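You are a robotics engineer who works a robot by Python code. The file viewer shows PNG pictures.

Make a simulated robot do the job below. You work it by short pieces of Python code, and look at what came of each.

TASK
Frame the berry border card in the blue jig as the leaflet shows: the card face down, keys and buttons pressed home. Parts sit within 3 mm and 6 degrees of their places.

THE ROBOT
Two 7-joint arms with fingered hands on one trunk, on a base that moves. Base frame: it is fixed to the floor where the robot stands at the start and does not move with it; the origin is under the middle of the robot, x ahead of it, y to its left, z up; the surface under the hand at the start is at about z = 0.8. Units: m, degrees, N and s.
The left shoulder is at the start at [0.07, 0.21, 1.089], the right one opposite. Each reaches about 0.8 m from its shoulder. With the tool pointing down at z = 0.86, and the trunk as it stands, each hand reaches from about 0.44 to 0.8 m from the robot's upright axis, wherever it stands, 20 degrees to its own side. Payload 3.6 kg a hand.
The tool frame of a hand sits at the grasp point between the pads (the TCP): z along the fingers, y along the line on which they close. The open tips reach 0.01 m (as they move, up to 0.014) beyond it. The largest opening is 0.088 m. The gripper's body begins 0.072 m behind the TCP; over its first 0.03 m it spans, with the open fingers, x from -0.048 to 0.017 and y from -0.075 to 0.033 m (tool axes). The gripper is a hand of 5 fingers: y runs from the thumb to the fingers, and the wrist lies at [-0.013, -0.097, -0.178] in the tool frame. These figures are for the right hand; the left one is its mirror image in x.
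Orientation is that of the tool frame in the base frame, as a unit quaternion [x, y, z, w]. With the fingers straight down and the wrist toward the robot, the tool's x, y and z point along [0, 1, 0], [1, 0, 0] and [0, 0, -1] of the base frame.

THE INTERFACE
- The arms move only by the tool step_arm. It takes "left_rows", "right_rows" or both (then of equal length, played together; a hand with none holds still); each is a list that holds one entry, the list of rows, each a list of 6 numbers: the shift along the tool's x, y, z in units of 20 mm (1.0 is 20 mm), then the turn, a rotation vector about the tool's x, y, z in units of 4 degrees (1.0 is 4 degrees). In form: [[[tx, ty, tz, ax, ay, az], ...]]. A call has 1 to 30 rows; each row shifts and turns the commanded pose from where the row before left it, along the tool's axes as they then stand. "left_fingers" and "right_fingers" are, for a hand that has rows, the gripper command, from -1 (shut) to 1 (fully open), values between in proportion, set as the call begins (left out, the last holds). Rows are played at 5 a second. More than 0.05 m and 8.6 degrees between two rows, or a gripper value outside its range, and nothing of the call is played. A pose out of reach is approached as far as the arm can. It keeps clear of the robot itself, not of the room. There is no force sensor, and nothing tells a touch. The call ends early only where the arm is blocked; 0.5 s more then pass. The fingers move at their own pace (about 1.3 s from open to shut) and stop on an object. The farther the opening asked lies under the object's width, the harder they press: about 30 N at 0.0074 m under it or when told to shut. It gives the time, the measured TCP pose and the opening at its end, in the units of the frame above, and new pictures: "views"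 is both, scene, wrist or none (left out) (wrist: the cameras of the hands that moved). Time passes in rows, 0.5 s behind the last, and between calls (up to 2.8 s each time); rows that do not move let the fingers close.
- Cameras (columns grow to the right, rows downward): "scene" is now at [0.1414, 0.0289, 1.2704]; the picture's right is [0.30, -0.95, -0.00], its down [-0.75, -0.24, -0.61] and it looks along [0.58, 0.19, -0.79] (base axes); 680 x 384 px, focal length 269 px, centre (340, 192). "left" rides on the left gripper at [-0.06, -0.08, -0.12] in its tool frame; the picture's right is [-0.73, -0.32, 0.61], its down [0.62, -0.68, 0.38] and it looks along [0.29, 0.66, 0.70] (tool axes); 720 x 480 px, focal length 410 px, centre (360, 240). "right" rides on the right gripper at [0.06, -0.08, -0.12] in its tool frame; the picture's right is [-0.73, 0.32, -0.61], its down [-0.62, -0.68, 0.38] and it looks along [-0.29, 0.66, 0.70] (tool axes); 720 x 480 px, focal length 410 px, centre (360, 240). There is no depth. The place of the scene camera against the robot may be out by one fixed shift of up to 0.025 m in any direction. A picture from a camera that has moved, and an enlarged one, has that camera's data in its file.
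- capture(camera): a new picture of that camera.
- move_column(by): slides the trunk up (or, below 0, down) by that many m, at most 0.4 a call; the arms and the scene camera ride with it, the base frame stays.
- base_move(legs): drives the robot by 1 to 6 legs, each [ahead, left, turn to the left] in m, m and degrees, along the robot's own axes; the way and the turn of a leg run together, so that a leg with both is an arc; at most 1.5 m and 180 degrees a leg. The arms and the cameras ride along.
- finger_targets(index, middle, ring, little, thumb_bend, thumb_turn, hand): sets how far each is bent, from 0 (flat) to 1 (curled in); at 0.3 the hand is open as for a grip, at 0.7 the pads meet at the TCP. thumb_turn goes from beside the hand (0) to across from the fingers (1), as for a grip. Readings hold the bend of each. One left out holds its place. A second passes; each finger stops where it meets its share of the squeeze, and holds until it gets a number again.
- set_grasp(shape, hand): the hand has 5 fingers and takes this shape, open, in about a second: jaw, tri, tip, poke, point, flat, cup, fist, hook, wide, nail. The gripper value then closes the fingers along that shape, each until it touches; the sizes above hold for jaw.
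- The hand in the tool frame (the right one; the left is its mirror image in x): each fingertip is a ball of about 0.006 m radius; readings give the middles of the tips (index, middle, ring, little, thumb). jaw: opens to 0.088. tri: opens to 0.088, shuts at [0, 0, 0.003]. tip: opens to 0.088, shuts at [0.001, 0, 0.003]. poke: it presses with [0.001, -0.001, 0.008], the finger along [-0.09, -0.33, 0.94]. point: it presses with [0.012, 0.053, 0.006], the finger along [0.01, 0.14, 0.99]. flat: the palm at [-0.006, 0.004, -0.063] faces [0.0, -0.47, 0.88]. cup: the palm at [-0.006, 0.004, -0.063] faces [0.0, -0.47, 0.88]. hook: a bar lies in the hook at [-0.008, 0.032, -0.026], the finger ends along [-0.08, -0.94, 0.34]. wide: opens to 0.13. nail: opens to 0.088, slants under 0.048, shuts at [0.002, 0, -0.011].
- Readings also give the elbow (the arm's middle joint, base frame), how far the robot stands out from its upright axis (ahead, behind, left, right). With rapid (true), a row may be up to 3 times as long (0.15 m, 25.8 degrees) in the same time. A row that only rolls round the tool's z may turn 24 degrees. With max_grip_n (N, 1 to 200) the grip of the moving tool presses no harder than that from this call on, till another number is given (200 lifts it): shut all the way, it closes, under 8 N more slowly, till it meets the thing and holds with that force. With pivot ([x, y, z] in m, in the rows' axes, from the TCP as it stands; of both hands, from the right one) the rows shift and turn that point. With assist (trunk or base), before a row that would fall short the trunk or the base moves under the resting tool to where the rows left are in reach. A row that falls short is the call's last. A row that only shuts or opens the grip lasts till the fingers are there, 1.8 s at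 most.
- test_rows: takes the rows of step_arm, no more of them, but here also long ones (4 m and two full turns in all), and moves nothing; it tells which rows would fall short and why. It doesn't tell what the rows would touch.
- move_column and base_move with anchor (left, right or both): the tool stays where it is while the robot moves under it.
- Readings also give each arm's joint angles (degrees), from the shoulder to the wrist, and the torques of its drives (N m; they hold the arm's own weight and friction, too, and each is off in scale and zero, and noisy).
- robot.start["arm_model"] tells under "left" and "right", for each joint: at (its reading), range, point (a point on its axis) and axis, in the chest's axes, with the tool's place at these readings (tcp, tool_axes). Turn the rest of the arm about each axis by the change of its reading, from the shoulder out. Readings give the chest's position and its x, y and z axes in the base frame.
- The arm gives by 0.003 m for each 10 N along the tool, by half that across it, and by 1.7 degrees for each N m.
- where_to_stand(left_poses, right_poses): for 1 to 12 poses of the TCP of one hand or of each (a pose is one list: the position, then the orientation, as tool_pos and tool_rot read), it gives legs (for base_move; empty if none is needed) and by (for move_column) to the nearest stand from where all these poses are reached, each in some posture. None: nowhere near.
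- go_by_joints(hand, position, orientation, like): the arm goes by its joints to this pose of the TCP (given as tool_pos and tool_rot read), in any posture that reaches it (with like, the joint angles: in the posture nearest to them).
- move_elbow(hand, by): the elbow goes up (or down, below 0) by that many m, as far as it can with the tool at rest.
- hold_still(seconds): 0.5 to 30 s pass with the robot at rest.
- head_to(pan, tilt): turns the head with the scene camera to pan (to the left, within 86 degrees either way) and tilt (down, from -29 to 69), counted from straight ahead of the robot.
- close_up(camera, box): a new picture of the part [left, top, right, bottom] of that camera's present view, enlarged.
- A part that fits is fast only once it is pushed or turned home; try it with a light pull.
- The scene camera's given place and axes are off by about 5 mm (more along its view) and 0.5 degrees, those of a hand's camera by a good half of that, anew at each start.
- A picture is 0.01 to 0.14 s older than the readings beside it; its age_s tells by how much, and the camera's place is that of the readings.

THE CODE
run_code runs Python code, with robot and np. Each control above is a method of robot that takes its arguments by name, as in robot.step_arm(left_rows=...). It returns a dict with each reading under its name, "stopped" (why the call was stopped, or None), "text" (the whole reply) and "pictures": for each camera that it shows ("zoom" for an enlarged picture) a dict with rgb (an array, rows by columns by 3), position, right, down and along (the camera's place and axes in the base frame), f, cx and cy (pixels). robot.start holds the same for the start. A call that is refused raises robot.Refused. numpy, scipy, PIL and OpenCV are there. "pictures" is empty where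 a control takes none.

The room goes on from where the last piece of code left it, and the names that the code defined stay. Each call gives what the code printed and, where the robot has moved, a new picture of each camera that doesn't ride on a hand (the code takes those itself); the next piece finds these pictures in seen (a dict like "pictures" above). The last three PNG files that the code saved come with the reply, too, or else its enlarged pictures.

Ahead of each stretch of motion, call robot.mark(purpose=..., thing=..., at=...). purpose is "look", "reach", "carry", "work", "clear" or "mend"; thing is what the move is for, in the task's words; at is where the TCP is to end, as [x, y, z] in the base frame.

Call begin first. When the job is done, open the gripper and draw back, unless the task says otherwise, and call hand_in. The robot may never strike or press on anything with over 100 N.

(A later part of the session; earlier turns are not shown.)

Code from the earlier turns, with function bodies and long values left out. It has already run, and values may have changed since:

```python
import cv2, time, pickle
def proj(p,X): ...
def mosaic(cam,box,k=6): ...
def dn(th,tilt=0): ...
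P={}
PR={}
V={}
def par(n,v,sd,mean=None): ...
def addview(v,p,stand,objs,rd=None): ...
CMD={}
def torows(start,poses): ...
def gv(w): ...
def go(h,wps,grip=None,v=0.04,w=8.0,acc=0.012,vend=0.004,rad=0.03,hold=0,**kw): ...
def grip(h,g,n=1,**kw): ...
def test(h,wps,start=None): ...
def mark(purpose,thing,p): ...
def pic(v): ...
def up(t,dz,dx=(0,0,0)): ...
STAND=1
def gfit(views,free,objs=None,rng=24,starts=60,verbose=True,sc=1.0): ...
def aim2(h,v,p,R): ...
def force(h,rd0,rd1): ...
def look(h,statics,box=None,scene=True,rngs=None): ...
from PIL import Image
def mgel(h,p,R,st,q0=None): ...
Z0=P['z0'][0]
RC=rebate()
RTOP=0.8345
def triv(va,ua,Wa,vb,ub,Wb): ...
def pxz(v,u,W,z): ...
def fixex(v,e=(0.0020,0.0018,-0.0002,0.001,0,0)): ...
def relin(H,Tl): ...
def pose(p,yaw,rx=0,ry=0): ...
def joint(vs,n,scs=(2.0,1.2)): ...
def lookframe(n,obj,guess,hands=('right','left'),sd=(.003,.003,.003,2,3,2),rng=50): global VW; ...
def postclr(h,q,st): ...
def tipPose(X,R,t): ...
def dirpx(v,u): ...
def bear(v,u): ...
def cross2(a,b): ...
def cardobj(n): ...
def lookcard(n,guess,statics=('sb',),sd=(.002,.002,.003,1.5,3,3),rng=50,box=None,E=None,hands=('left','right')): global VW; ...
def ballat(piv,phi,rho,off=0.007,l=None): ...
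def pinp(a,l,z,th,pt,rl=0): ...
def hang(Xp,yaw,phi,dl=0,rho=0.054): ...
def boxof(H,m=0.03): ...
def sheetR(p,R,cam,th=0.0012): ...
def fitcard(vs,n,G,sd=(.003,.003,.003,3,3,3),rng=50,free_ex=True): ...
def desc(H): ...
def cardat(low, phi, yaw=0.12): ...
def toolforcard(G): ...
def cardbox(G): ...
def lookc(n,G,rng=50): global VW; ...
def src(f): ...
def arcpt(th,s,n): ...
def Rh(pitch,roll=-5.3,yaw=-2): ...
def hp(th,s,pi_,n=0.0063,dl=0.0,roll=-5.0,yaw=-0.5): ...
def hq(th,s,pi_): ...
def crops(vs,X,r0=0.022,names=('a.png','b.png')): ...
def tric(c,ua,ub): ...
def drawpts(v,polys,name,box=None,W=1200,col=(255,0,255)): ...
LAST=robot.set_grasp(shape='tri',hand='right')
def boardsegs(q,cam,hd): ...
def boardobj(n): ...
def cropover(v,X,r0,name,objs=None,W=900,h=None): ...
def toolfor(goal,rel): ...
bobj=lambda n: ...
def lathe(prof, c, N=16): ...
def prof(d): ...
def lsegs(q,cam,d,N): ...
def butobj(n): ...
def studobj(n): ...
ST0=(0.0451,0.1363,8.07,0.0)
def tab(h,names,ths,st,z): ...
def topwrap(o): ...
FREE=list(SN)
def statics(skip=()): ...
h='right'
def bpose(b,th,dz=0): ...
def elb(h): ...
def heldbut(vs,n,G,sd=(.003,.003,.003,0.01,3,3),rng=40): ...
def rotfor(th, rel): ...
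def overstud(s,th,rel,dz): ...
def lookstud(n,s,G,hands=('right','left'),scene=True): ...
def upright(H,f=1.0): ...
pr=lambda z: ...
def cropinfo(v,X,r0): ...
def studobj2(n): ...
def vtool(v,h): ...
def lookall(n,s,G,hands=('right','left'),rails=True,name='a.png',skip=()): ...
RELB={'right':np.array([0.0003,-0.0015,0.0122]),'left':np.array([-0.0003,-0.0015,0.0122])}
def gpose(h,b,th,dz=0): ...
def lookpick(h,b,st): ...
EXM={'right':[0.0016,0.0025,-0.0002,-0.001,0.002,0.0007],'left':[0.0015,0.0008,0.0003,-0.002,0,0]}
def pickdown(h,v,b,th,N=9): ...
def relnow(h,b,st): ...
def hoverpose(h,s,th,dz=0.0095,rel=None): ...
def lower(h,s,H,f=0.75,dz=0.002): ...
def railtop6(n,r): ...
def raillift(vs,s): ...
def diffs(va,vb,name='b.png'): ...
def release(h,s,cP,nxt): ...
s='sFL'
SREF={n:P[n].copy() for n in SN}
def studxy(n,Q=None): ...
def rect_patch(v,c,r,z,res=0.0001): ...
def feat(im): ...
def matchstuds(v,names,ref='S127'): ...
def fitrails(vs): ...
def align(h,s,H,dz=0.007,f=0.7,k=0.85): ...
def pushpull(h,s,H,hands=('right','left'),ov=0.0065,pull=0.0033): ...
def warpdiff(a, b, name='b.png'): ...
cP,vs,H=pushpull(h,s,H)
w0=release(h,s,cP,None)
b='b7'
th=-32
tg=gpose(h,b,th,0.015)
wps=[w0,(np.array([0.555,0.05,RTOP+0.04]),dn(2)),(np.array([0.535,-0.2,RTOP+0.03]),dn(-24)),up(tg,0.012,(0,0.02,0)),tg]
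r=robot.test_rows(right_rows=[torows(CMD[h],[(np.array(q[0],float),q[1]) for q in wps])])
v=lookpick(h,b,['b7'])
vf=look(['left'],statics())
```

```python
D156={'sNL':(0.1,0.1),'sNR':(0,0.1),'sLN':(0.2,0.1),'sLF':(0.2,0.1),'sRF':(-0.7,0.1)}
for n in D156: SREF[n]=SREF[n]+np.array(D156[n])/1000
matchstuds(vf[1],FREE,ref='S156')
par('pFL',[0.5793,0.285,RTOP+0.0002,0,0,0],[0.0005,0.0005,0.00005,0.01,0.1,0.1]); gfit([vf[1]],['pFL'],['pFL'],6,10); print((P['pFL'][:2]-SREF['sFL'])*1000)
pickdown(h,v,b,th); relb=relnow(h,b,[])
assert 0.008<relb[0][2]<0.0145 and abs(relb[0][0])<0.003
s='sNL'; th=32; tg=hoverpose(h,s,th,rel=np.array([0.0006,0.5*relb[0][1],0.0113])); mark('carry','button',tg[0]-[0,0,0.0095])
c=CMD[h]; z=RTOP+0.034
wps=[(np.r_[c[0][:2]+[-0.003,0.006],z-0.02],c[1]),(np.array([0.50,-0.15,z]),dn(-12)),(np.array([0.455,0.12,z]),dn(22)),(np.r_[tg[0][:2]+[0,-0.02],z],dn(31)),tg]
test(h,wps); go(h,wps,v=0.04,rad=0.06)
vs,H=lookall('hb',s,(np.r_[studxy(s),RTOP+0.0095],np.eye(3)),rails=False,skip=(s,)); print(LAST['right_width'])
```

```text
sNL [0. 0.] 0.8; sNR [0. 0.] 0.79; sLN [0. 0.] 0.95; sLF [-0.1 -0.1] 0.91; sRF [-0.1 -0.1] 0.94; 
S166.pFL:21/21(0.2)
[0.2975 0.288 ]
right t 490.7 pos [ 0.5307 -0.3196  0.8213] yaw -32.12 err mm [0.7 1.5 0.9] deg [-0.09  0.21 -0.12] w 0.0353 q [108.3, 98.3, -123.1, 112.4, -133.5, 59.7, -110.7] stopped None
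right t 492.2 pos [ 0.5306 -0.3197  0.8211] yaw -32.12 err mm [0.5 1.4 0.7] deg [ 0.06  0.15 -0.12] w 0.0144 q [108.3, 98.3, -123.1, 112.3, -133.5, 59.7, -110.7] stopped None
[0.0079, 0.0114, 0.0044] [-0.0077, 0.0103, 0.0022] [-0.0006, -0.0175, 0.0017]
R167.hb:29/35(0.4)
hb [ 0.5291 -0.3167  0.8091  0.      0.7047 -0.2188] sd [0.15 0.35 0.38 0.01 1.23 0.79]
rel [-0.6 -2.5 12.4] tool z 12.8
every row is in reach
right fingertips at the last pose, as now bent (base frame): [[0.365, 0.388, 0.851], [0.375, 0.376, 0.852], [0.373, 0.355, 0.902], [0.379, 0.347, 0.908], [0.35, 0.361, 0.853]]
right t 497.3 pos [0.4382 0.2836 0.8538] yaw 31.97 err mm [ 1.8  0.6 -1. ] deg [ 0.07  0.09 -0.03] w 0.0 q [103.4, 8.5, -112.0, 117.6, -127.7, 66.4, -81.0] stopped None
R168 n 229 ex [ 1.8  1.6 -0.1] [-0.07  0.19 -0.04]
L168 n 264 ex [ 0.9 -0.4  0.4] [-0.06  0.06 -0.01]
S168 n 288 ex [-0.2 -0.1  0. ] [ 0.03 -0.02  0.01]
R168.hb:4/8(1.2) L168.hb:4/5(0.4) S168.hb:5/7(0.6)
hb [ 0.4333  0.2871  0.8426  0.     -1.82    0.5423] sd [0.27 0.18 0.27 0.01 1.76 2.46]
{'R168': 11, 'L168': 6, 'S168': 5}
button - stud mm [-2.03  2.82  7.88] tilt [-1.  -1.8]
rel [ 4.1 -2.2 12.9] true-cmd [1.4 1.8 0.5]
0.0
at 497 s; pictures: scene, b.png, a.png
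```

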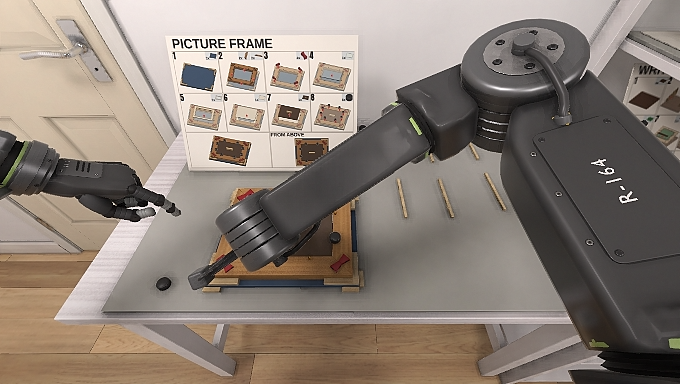

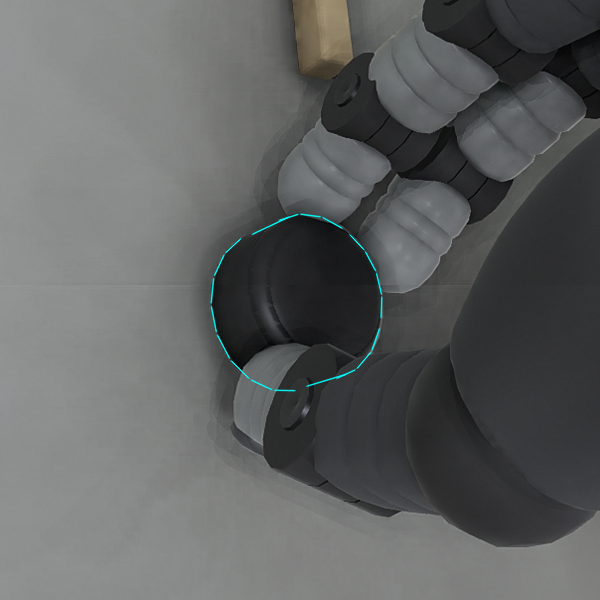

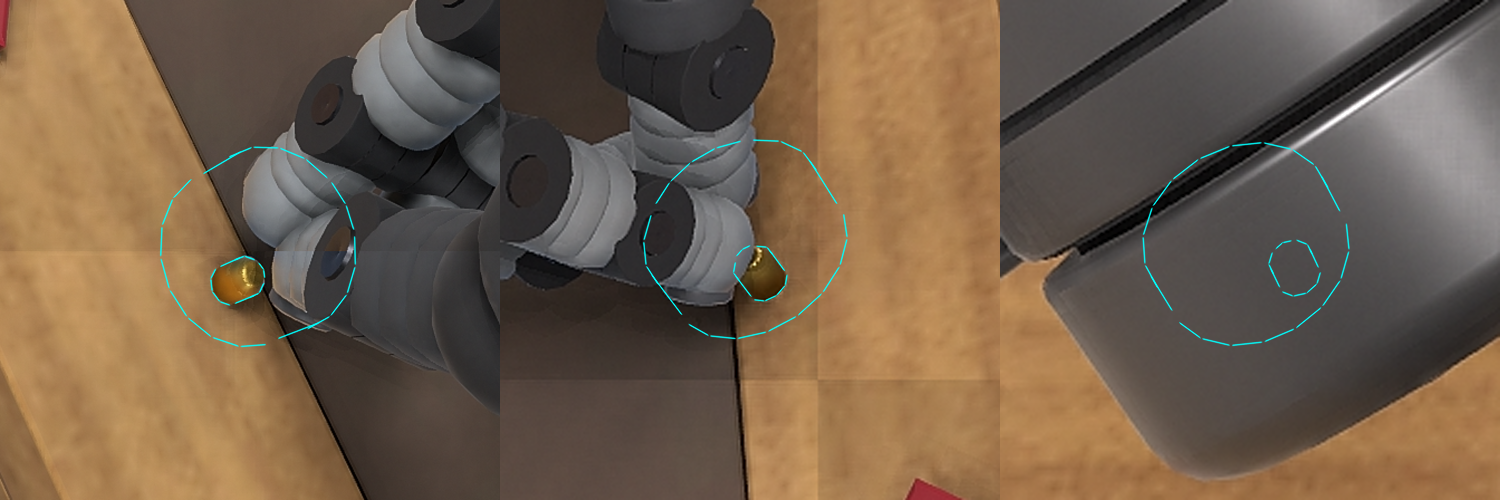

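```python
addview('Sx',mosaic('scene',[60,110,680,384],3),STAND,[])
Image.fromarray(V['Sx']['rgb']).save('a.png')
Image.fromarray(cv2.resize(V[vs[1]]['rgb'],(1200,800),interpolation=cv2.INTER_AREA)).save('b.png')
Image.fromarray(cv2.resize(V[vs[0]]['rgb'],(1200,800),interpolation=cv2.INTER_AREA)).save('c.png')
```

```text
at 497 s; pictures: a.png, b.png, c.png
```

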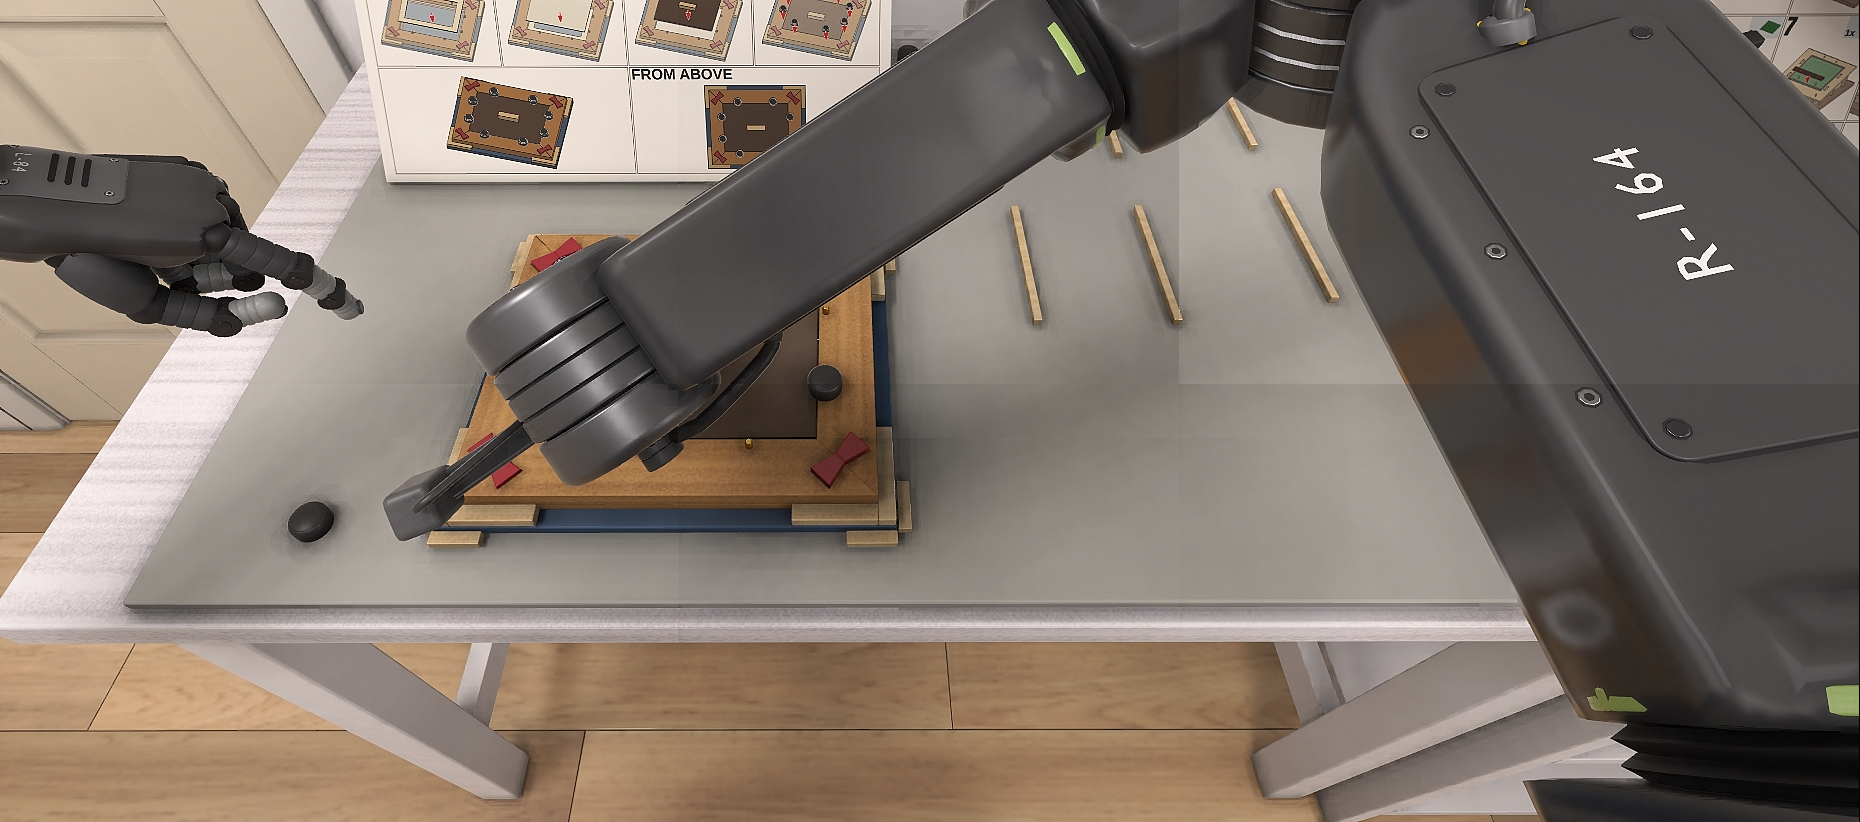

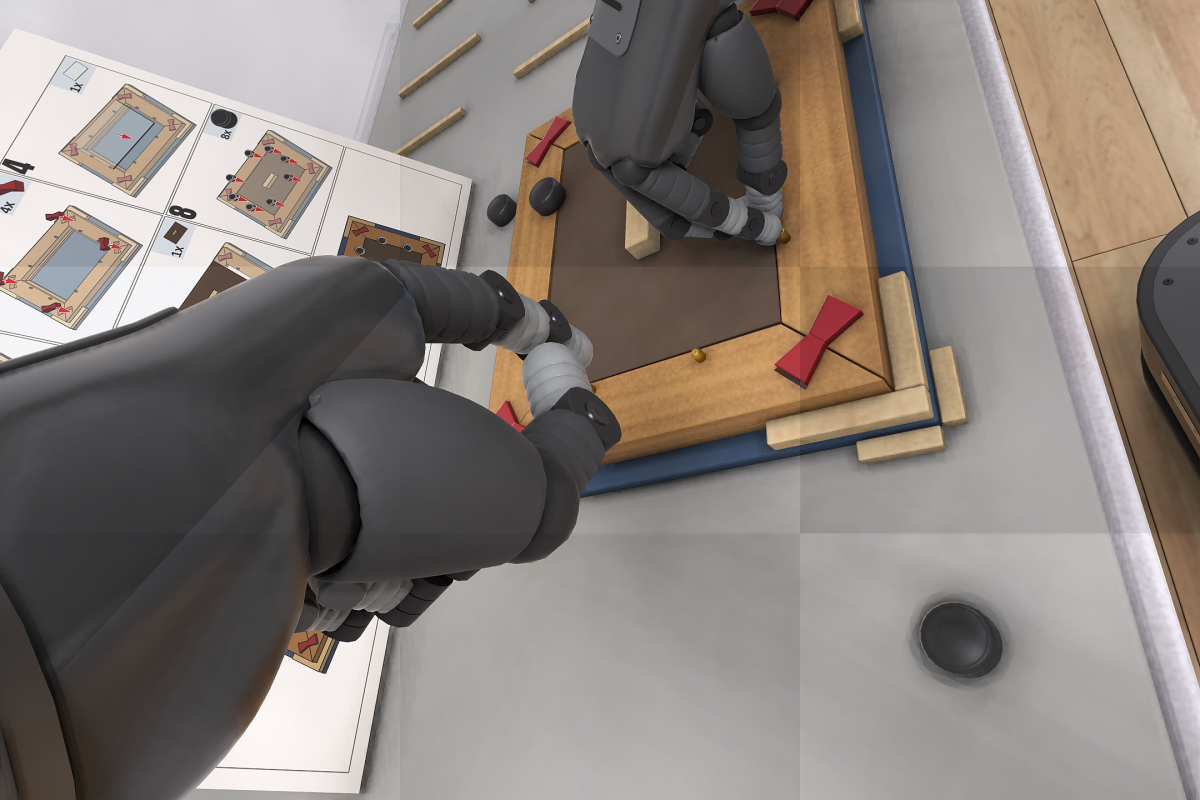

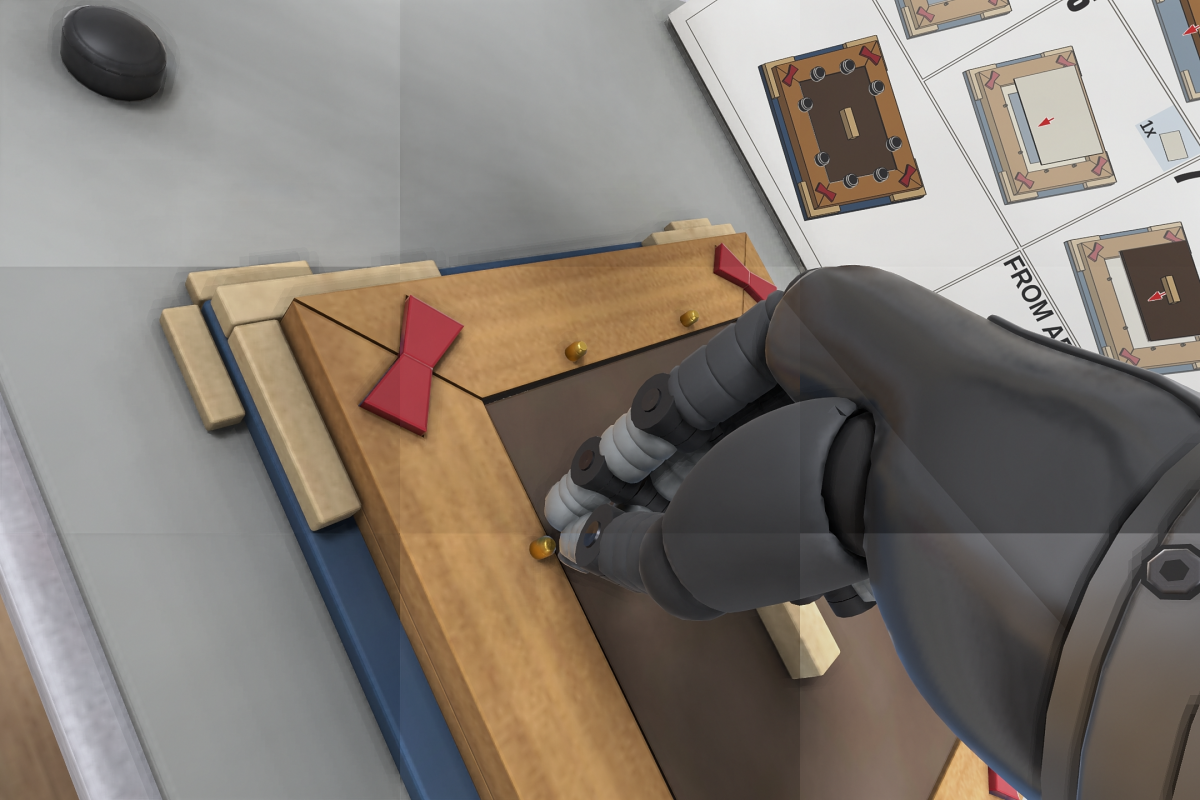

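```python
mark('mend','button',[0.525,-0.27,RTOP+0.03])
z=RTOP+0.036
wps=[(np.r_[CMD[h][0][:2]+[0,-0.004],z],CMD[h][1]),(np.array([0.46,0.10,z]),dn(18)),(np.array([0.50,-0.13,z]),dn(-14)),(np.array([0.52,-0.27,RTOP+0.025]),dn(-30))]
go(h,wps,grip=gv(0.034),v=0.04,rad=0.06)
addview('Sx',mosaic('scene',[60,110,680,384],3),STAND,[])
Image.fromarray(V['Sx']['rgb']).save('a.png')
vs=look(['right'],[],scene=False); Image.fromarray(cv2.resize(V[vs[0]]['rgb'],(1200,800),interpolation=cv2.INTER_AREA)).save('b.png')
```

```text
right t 501.9 pos [ 0.5215 -0.27    0.861 ] yaw -30.09 err mm [ 1.5 -0.   1.5] deg [ 0.21  0.09 -0.09] w 0.0345 q [112.3, 98.6, -120.4, 122.4, -132.1, 69.8, -108.8] stopped None
at 502 s; pictures: scene, a.png, b.png
```

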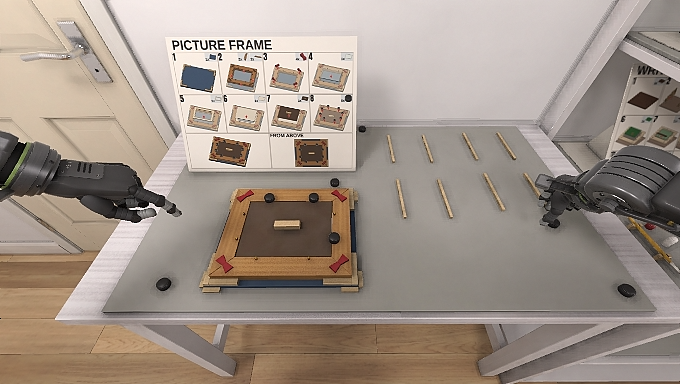

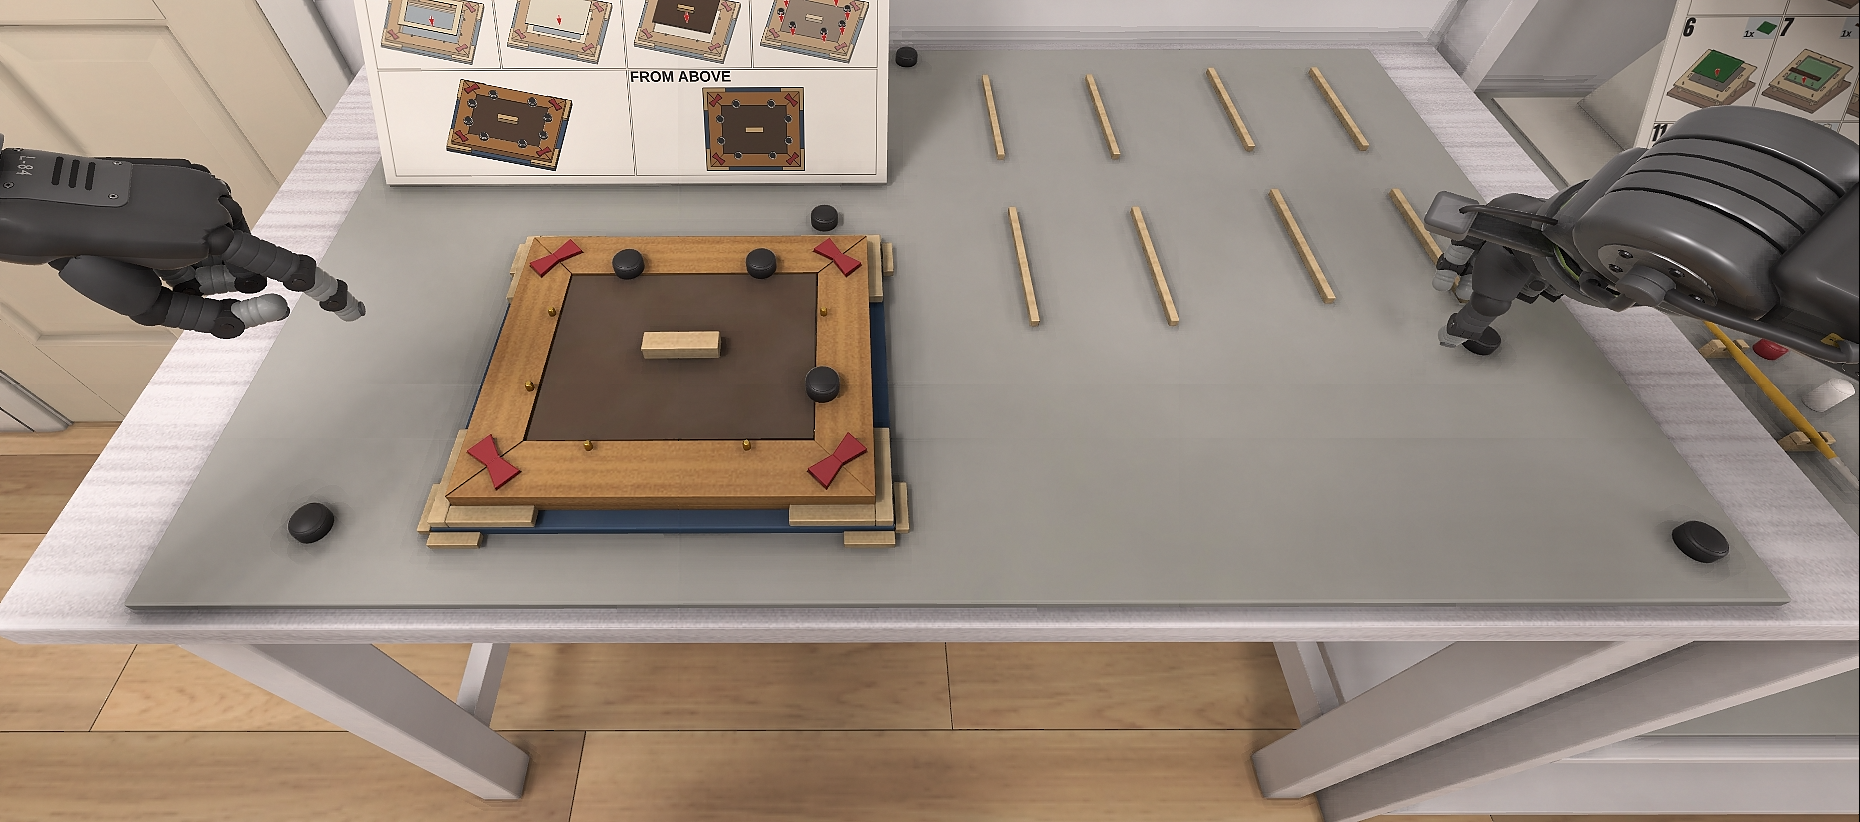

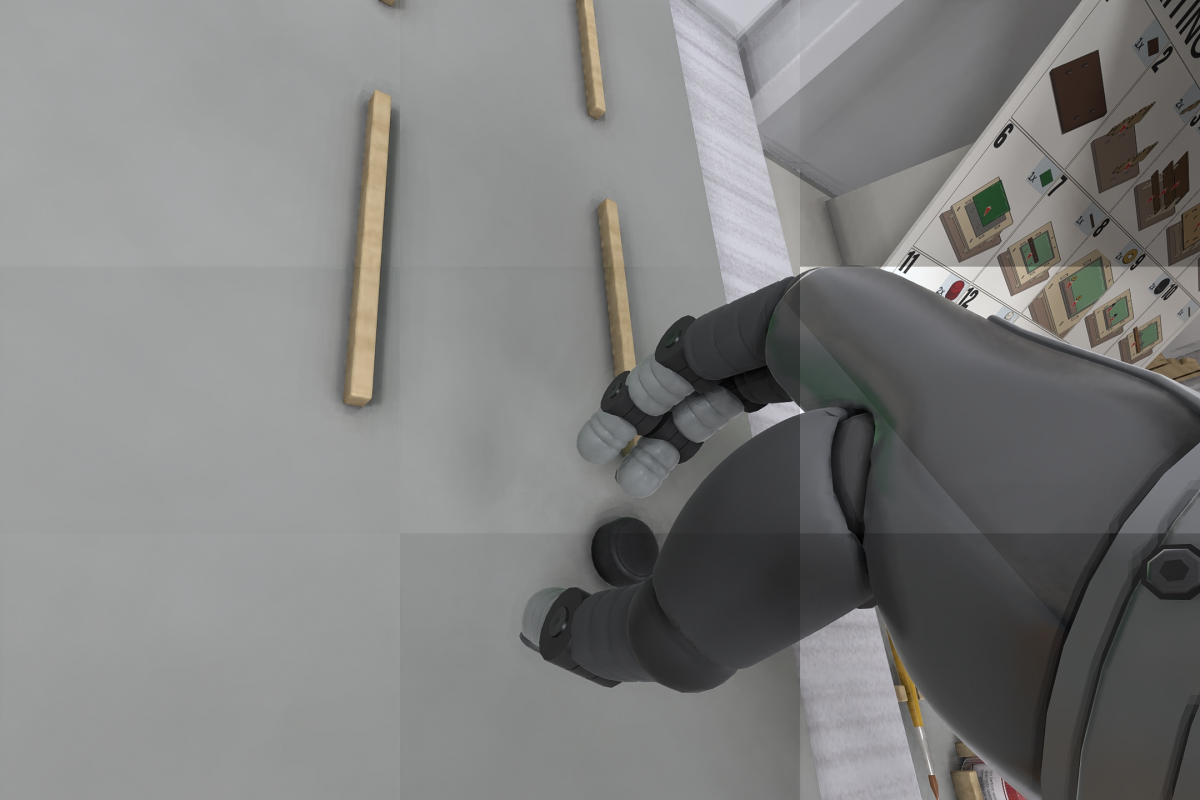

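```python
for hh in RELB: RELB[hh][2]=0.0112
v=vs[0]; P['ex_'+v]=np.array(EXM[h]); V[v]['objs']=['b7']; PR['b7']=(P['b7'].copy(),np.array([0.003,0.003,0.0001,0.01,0.01,0.01])); gfit([v],['b7'],['b7'],30,60); print(P['b7'][:3])
b='b7'; th=-32; tg=gpose(h,b,th,0.014); tg=(tg[0]-[0.0015,0.0012,0.0004],tg[1])
go(h,[up(tg,0.012,(0,0.012,0)),tg],v=0.02,rad=0.02)
v=lookpick(h,b,['b7'])
def pickdown(h,v,b,th,N=8):
    gp=aim2(h,v,*gpose(h,b,th)); go(h,[gp],v=0.007,vend=0.003)
    grip(h,-1,1,max_grip_n=N); print(LAST[h+'_fingertips'][0],LAST[h+'_fingertips'][1],LAST[h+'_fingertips'][4])
pickdown(h,v,b,th); relb=relnow(h,b,[])
```

```text
R169.b7:34/38(0.4)
[ 0.5295 -0.3184  0.8086]
right t 503.5 pos [ 0.5292 -0.3205  0.8327] yaw -31.96 err mm [ 0.1  0.1 -0.7] deg [0.21 0.09 0.04] w 0.0345 q [108.9, 99.3, -121.2, 113.0, -131.9, 61.2, -112.8] stopped None
R170.b7:38/40(0.4)
ex [ 0.3  2.6 -0. ] [-0.06  0.13  0.03] sd [0.27 0.29 0.32]
tool-button [ 0.7 -0.4 24.8] true-cmd [ 1.1  1.9 -0. ]
right t 504.6 pos [ 0.5289 -0.3223  0.8198] yaw -31.96 err mm [-0.6 -1.  -0.1] deg [0.21 0.09 0.04] w 0.0345 q [107.5, 98.5, -122.6, 112.1, -133.4, 58.9, -110.9] stopped None
right t 506.1 pos [ 0.5289 -0.3222  0.8197] yaw -31.96 err mm [-0.6 -0.9 -0.2] deg [0.21 0.09 0.04] w 0.0161 q [107.5, 98.5, -122.7, 112.1, -133.4, 58.9, -110.8] stopped None
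[0.0068, 0.0134, 0.0031] [-0.0071, 0.0118, 0.0022] [0.0004, -0.0156, 0.0018]
R171.hb:35/37(0.4)
hb [ 0.5316 -0.3201  0.8093 -0.      1.1676  0.7537] sd [0.14 0.29 0.32 0.01 1.05 0.74]
rel [ 0.9 -0.3 10.9] tool z 11.5
at 506 s; pictures: scene, a.png, b.png
```

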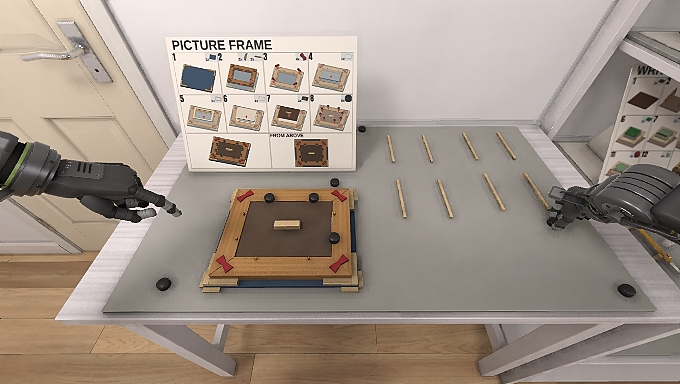

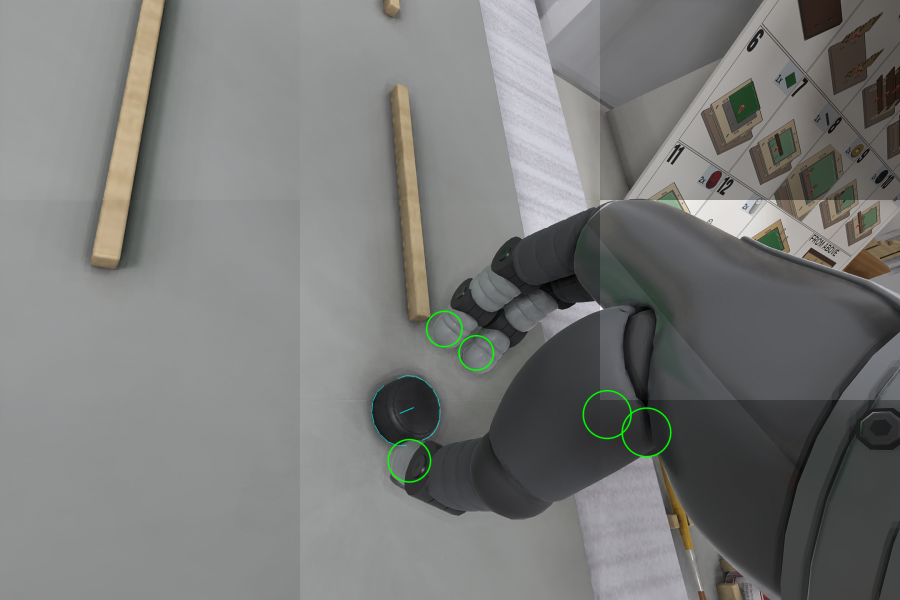

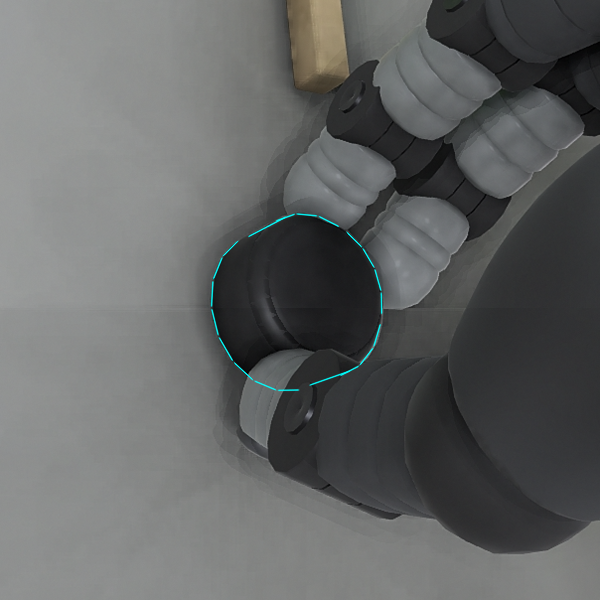

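```python
def liftcheck(h,dxy=(0,0),dz=0.016):
    go(h,[up(CMD[h],dz,(*dxy,0))],v=0.01,vend=0.008); w=LAST[h+'_width']; assert w>0.007, w
s='sNL'; th=32; tg=hoverpose(h,s,th,rel=np.array([0.0009,-0.0003,0.011])); mark('carry','button',tg[0]-[0,0,0.0095])
liftcheck(h,(-0.001,0.002))
c=CMD[h]; z=RTOP+0.034
wps=[(np.array([0.52,-0.27,z-0.008]),dn(-27)),(np.array([0.50,-0.15,z]),dn(-12)),(np.array([0.455,0.12,z]),dn(22)),(np.r_[tg[0][:2]+[0,-0.02],z],dn(31)),tg]
go(h,wps,v=0.04,rad=0.06); print(LAST['right_width'])
vs,H=lookall('hb',s,(np.r_[studxy(s),RTOP+0.0095],np.eye(3)),rails=False,skip=(s,))
```

```text
right t 507.1 pos [ 0.5303 -0.3194  0.8353] yaw -31.96 err mm [ 1.8 -0.  -0.6] deg [0.21 0.09 0.04] w 0.0146 q [108.1, 99.5, -120.0, 113.5, -131.7, 61.7, -112.8] stopped None
right t 512.2 pos [0.4373 0.2825 0.8548] yaw 31.82 err mm [1.5 0.3 0.3] deg [-0.03  0.16 -0.18] w 0.014 q [102.4, 8.8, -111.2, 117.8, -127.9, 67.5, -81.6] stopped None
0.014
R172 n 215 ex [0.1 3.1 1.2] [-0.02  0.16 -0.  ]
L172 n 267 ex [ 1.  -0.4  0.4] [-0.06  0.06 -0.02]
S172 n 284 ex [-0.2 -0.  -0. ] [ 0.01 -0.03  0.01]
R172.hb:21/28(0.6) L172.hb:20/21(0.2) S172.hb:5/7(1.0)
hb [ 0.4369  0.2854  0.8433  0.     -0.2015 -0.3969] sd [0.13 0.08 0.1  0.01 0.73 1.09]
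{'R172': 25, 'L172': 21, 'S172': 7}
button - stud mm [0.99 1.07 8.87] tilt [-0.6  0.2]
rel [ 0.7  0.4 11.7] true-cmd [1.2 2.3 0.5]
at 512 s; pictures: scene, a.png
```

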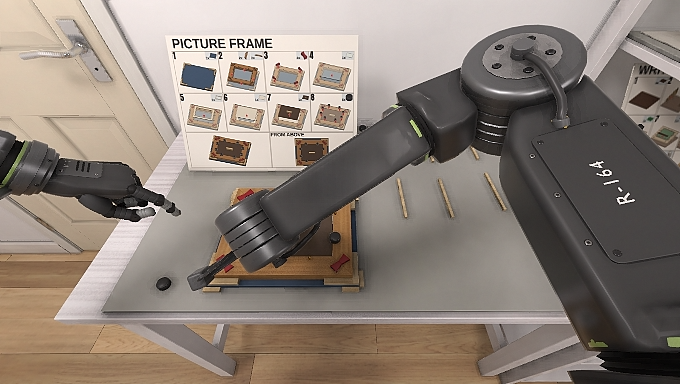

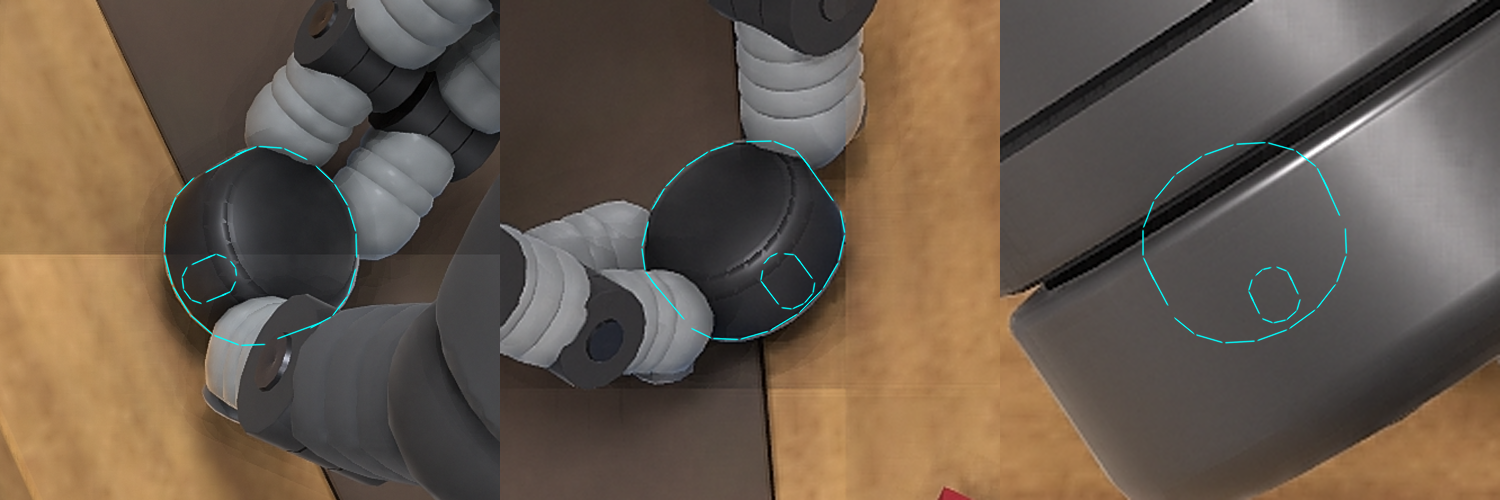

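```python
TC={'right':np.array([0.0006,0.00125,0.0007])}
def align(h,s,H,v,dz=0.007,f=0.7):
    p,R=vtool(v,h); rel=R.T@(H[0]-p); Rg=upright(H,f); dR=Rg@H[1].T
    pt=np.r_[studxy(s),RTOP+dz]-dR@R@rel; tc=TC.get(h,p-CMD[h][0]); tg=(pt-tc,dR@CMD[h][1]); print('step',((tg[0]-CMD[h][0])*1000).round(1))
    go(h,[tg],v=0.002,w=1.5,vend=0.002); return np.r_[studxy(s),RTOP+dz],Rg
g=align(h,s,H,vs[0]); vs,H=lookall('hb',s,g,rails=False,skip=(s,))
```

```text
step [-0.4 -0.1 -2. ]
right t 513.2 pos [0.436  0.2823 0.8537] yaw 31.87 err mm [0.7 0.1 1.2] deg [-0.02 -0.29 -0.14] w 0.014 q [102.1, 8.8, -111.4, 118.1, -129.1, 67.7, -80.8] stopped None
R173 n 217 ex [0.6 2.5 0.1] [ 0.07  0.08 -0.02]
L173 n 268 ex [ 1.  -0.4  0.5] [-0.06  0.07 -0.02]
S173 n 274 ex [-0.3 -0.  -0. ] [ 0.02 -0.03  0.02]
R173.hb:22/25(0.4) L173.hb:19/23(0.4) S173.hb:1/4(3.1)
hb [ 0.4365  0.2853  0.8416 -0.      0.0237 -0.7426] sd [0.14 0.08 0.11 0.01 0.74 1.19]
{'R173': 22, 'L173': 20, 'S173': 2}
button - stud mm [0.68 1.05 7.15] tilt [ 0.4 -1.4]
rel [ 0.8  0.5 11.7] true-cmd [1.1 2.2 0.9]
at 513 s; pictures: scene, a.png
```

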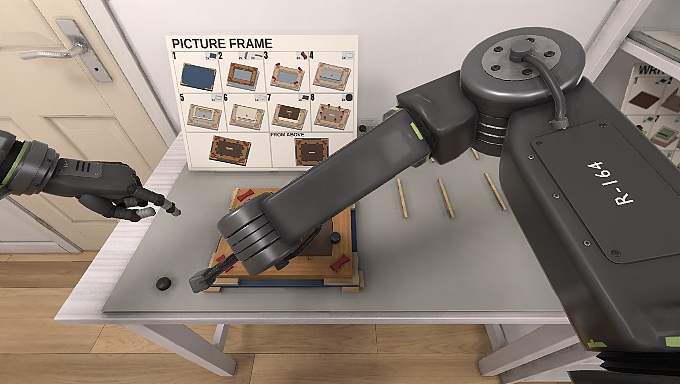

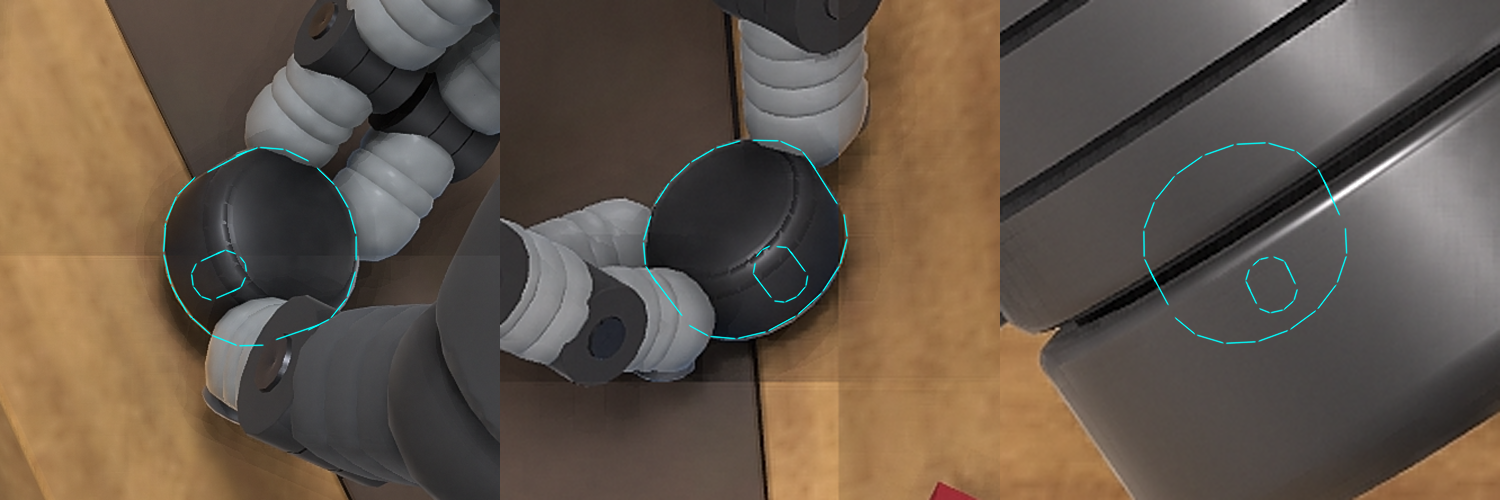

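```python
rd0=dict(LAST); g=lower(h,s,H,f=0.75); vs,H=lookall('hb',s,g,rails=False,skip=(s,)); print('force',force(h,rd0,LAST))
if H[0][2]-RTOP<0.003 and np.linalg.norm(H[0][:2]-studxy(s))<0.001: cP,vs,H=pushpull(h,s,H)
```

```text
right t 514.4 pos [0.4369 0.2814 0.8476] yaw 31.82 err mm [2.1 0.1 0.3] deg [-0.14 -0.07 -0.18] w 0.0139 q [101.6, 8.8, -112.0, 118.2, -129.8, 67.6, -80.5] stopped None
R174 n 220 ex [1.8 2.4 0.1] [-0.07  0.07 -0.06]
L174 n 273 ex [ 1.  -0.3  0.4] [-0.07  0.07 -0.01]
S174 n 273 ex [-0.2  0.1 -0.1] [ 0.02 -0.03  0.01]
R174.hb:21/23(0.5) L174.hb:18/18(0.7) S174.hb:0/2(2.3)
hb [ 0.4356  0.2838  0.8361 -0.     -3.9179 -0.1273] sd [0.14 0.09 0.1  0.01 0.79 1.47]
{'R174': 22, 'L174': 18, 'S174': 1}
button - stud mm [-0.18 -0.53  1.61] tilt [-4.3 -0.3]
rel [ 0.9  0.2 11.8] true-cmd [1.1 1.5 0.6]
force [-0.2 -1.3 -0.8]
right t 515.3 pos [0.4355 0.282  0.8461] yaw 31.86 err mm [0.7 0.6 6.9] deg [ 0.05 -0.2  -0.13] w 0.015 q [101.0, 8.6, -112.3, 117.8, -130.5, 67.5, -80.3] stopped None
force [ -0.3   2.4 -11.3]
R175 n 224 ex [0.4 1.9 0.2] [-0.09  0.15  0.04]
L175 n 273 ex [ 2.3 -0.5  1. ] [-0.05 -0.04  0.01]
S175 n 282 ex [-0.1  0.  -0.1] [ 0.02 -0.03 -0.  ]
R175.hb:22/25(0.3) L175.hb:17/18(0.7) S175.hb:0/2(3.5)
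hb [ 0.4356  0.2841  0.8348  0.     -3.8618  1.3503] sd [0.14 0.09 0.11 0.01 0.76 1.34]
{'R175': 24, 'L175': 16, 'S175': 1}
button - stud mm [-0.3  -0.25  0.31] tilt [-4.   1.9]
rel [ 0.9  0.  10.1] true-cmd [1.1 1.9 5.7]
right t 516.6 pos [0.4365 0.2806 0.8492] yaw 31.97 err mm [ 1.7 -0.8  0.2] deg [-0.16  0.09 -0.03] w 0.0148 q [101.6, 9.0, -111.8, 118.4, -129.7, 67.7, -80.6] stopped None
R176 n 218 ex [-0.6  2.5 -1.5] [ 0.09 -0.07 -0.07]
L176 n 271 ex [2.5 1.  0.4] [ 0.03 -0.12 -0.06]
S176 n 273 ex [-0.1  0.2 -0.2] [ 0.01 -0.02  0.01]
R176.hb:21/23(0.5) L176.hb:16/18(0.4) S176.hb:0/3(2.6)
hb [0.4352 0.2841 0.8362 0.     0.8256 1.0642] sd [0.14 0.08 0.11 0.01 0.75 1.36]
{'R176': 22, 'L176': 18, 'S176': 1}
button - stud mm [-0.76 -0.09  1.88] tilt [0.6 1.2]
rel [ 1.8  0.4 11.5] true-cmd [ 0.8  1.1 -1.2]
at 517 s; pictures: scene, c.png, a.png, b.png
```

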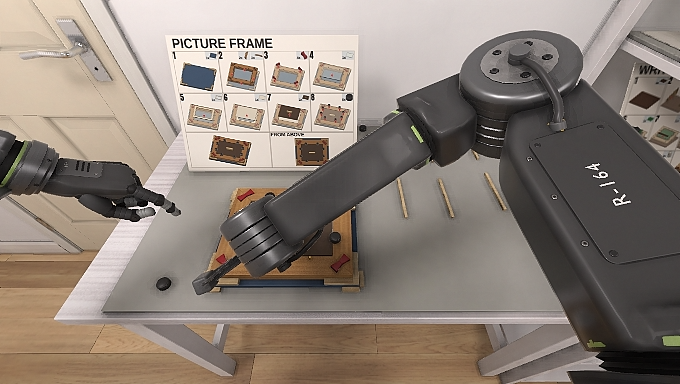

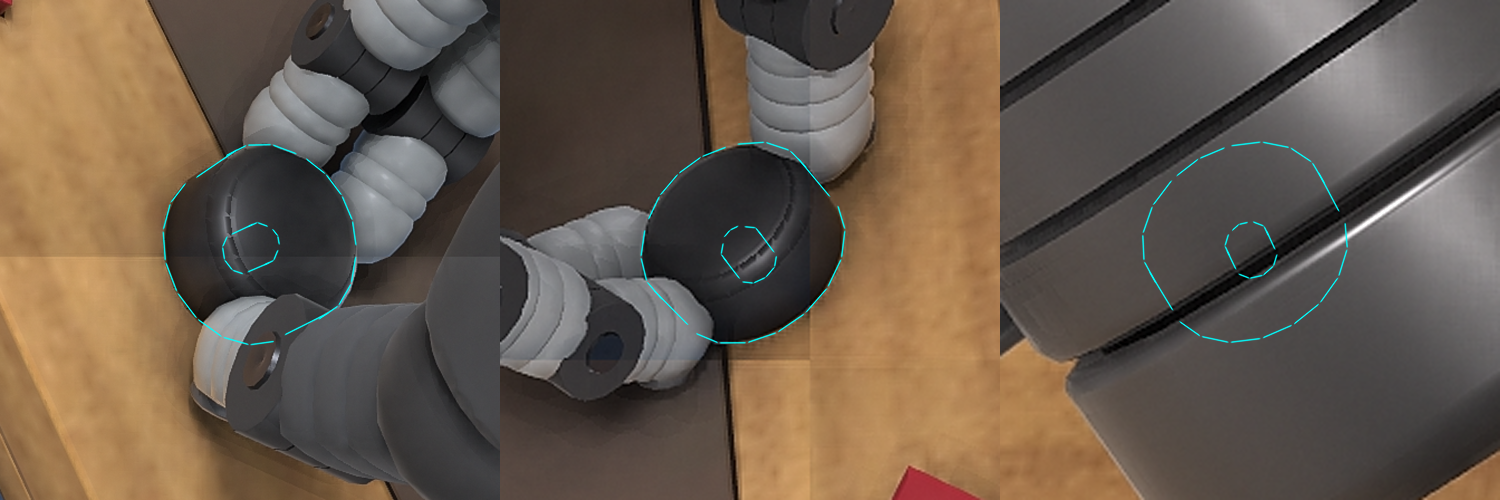

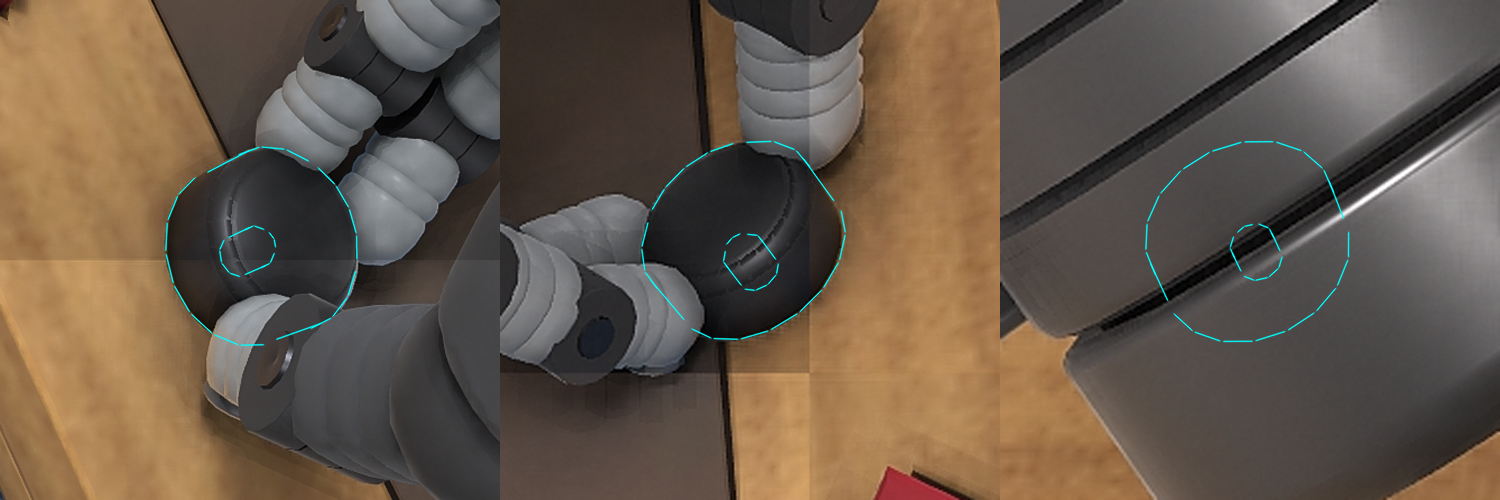

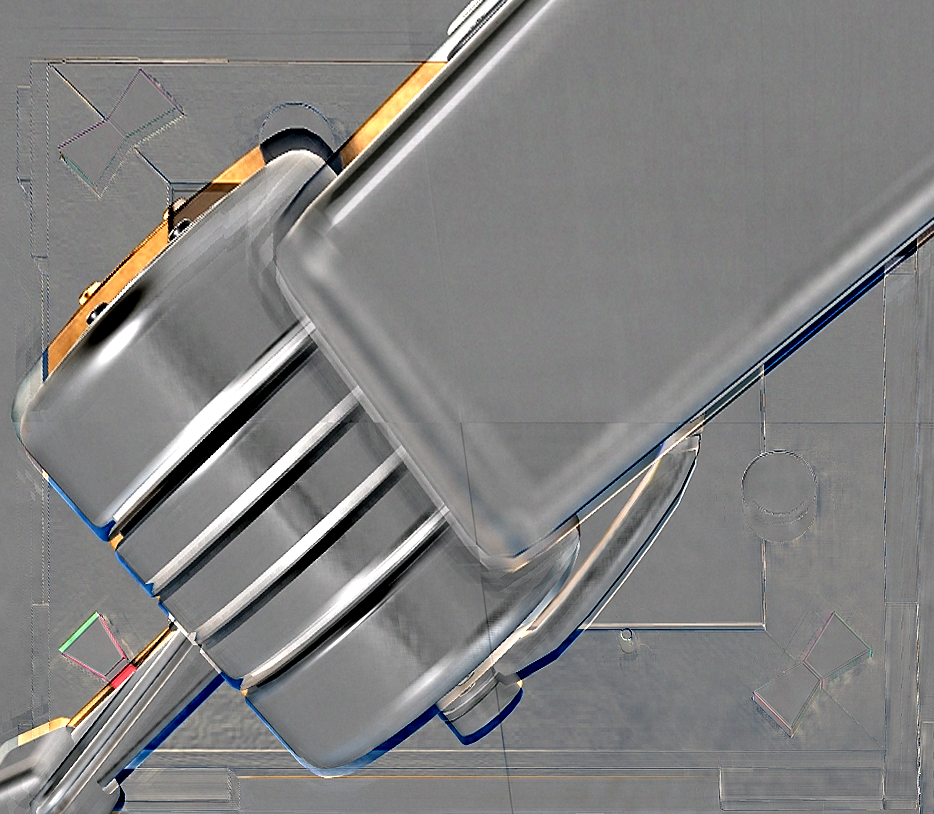

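```python
def ldiff(a,b,X,r=0.07,name='b.png'):
    x0,y0,n,Wd=cropinfo(b,X,r); A=V[a]['rgb'][y0:y0+n,x0:x0+n]; Bm=V[b]['rgb'][y0:y0+n,x0:x0+n]
    # align on the jig with the fitted cameras
    pa,pb=pic(a),pic(b); Xs=np.array([[X[0]+i,X[1]+j,RTOP] for i in(-.05,.05) for j in(-.05,.05)]); Hm=cv2.getPerspectiveTransform((proj(pa,Xs)-[x0,y0]).astype(np.float32),(proj(pb,Xs)-[x0,y0]).astype(np.float32))
    A=cv2.warpPerspective(A,Hm,(n,n),flags=cv2.INTER_CUBIC)
    d=np.clip(128+2*(A.astype(int)-Bm),0,255).astype(np.uint8)
    Image.fromarray(np.hstack([cv2.resize(x,(600,600),interpolation=cv2.INTER_CUBIC) for x in(A,Bm,d)])).save(name)
ldiff('L175','L176',np.r_[studxy(s)+[-0.01,0.02],RTOP])
```

```text
at 517 s; pictures: b.png
```

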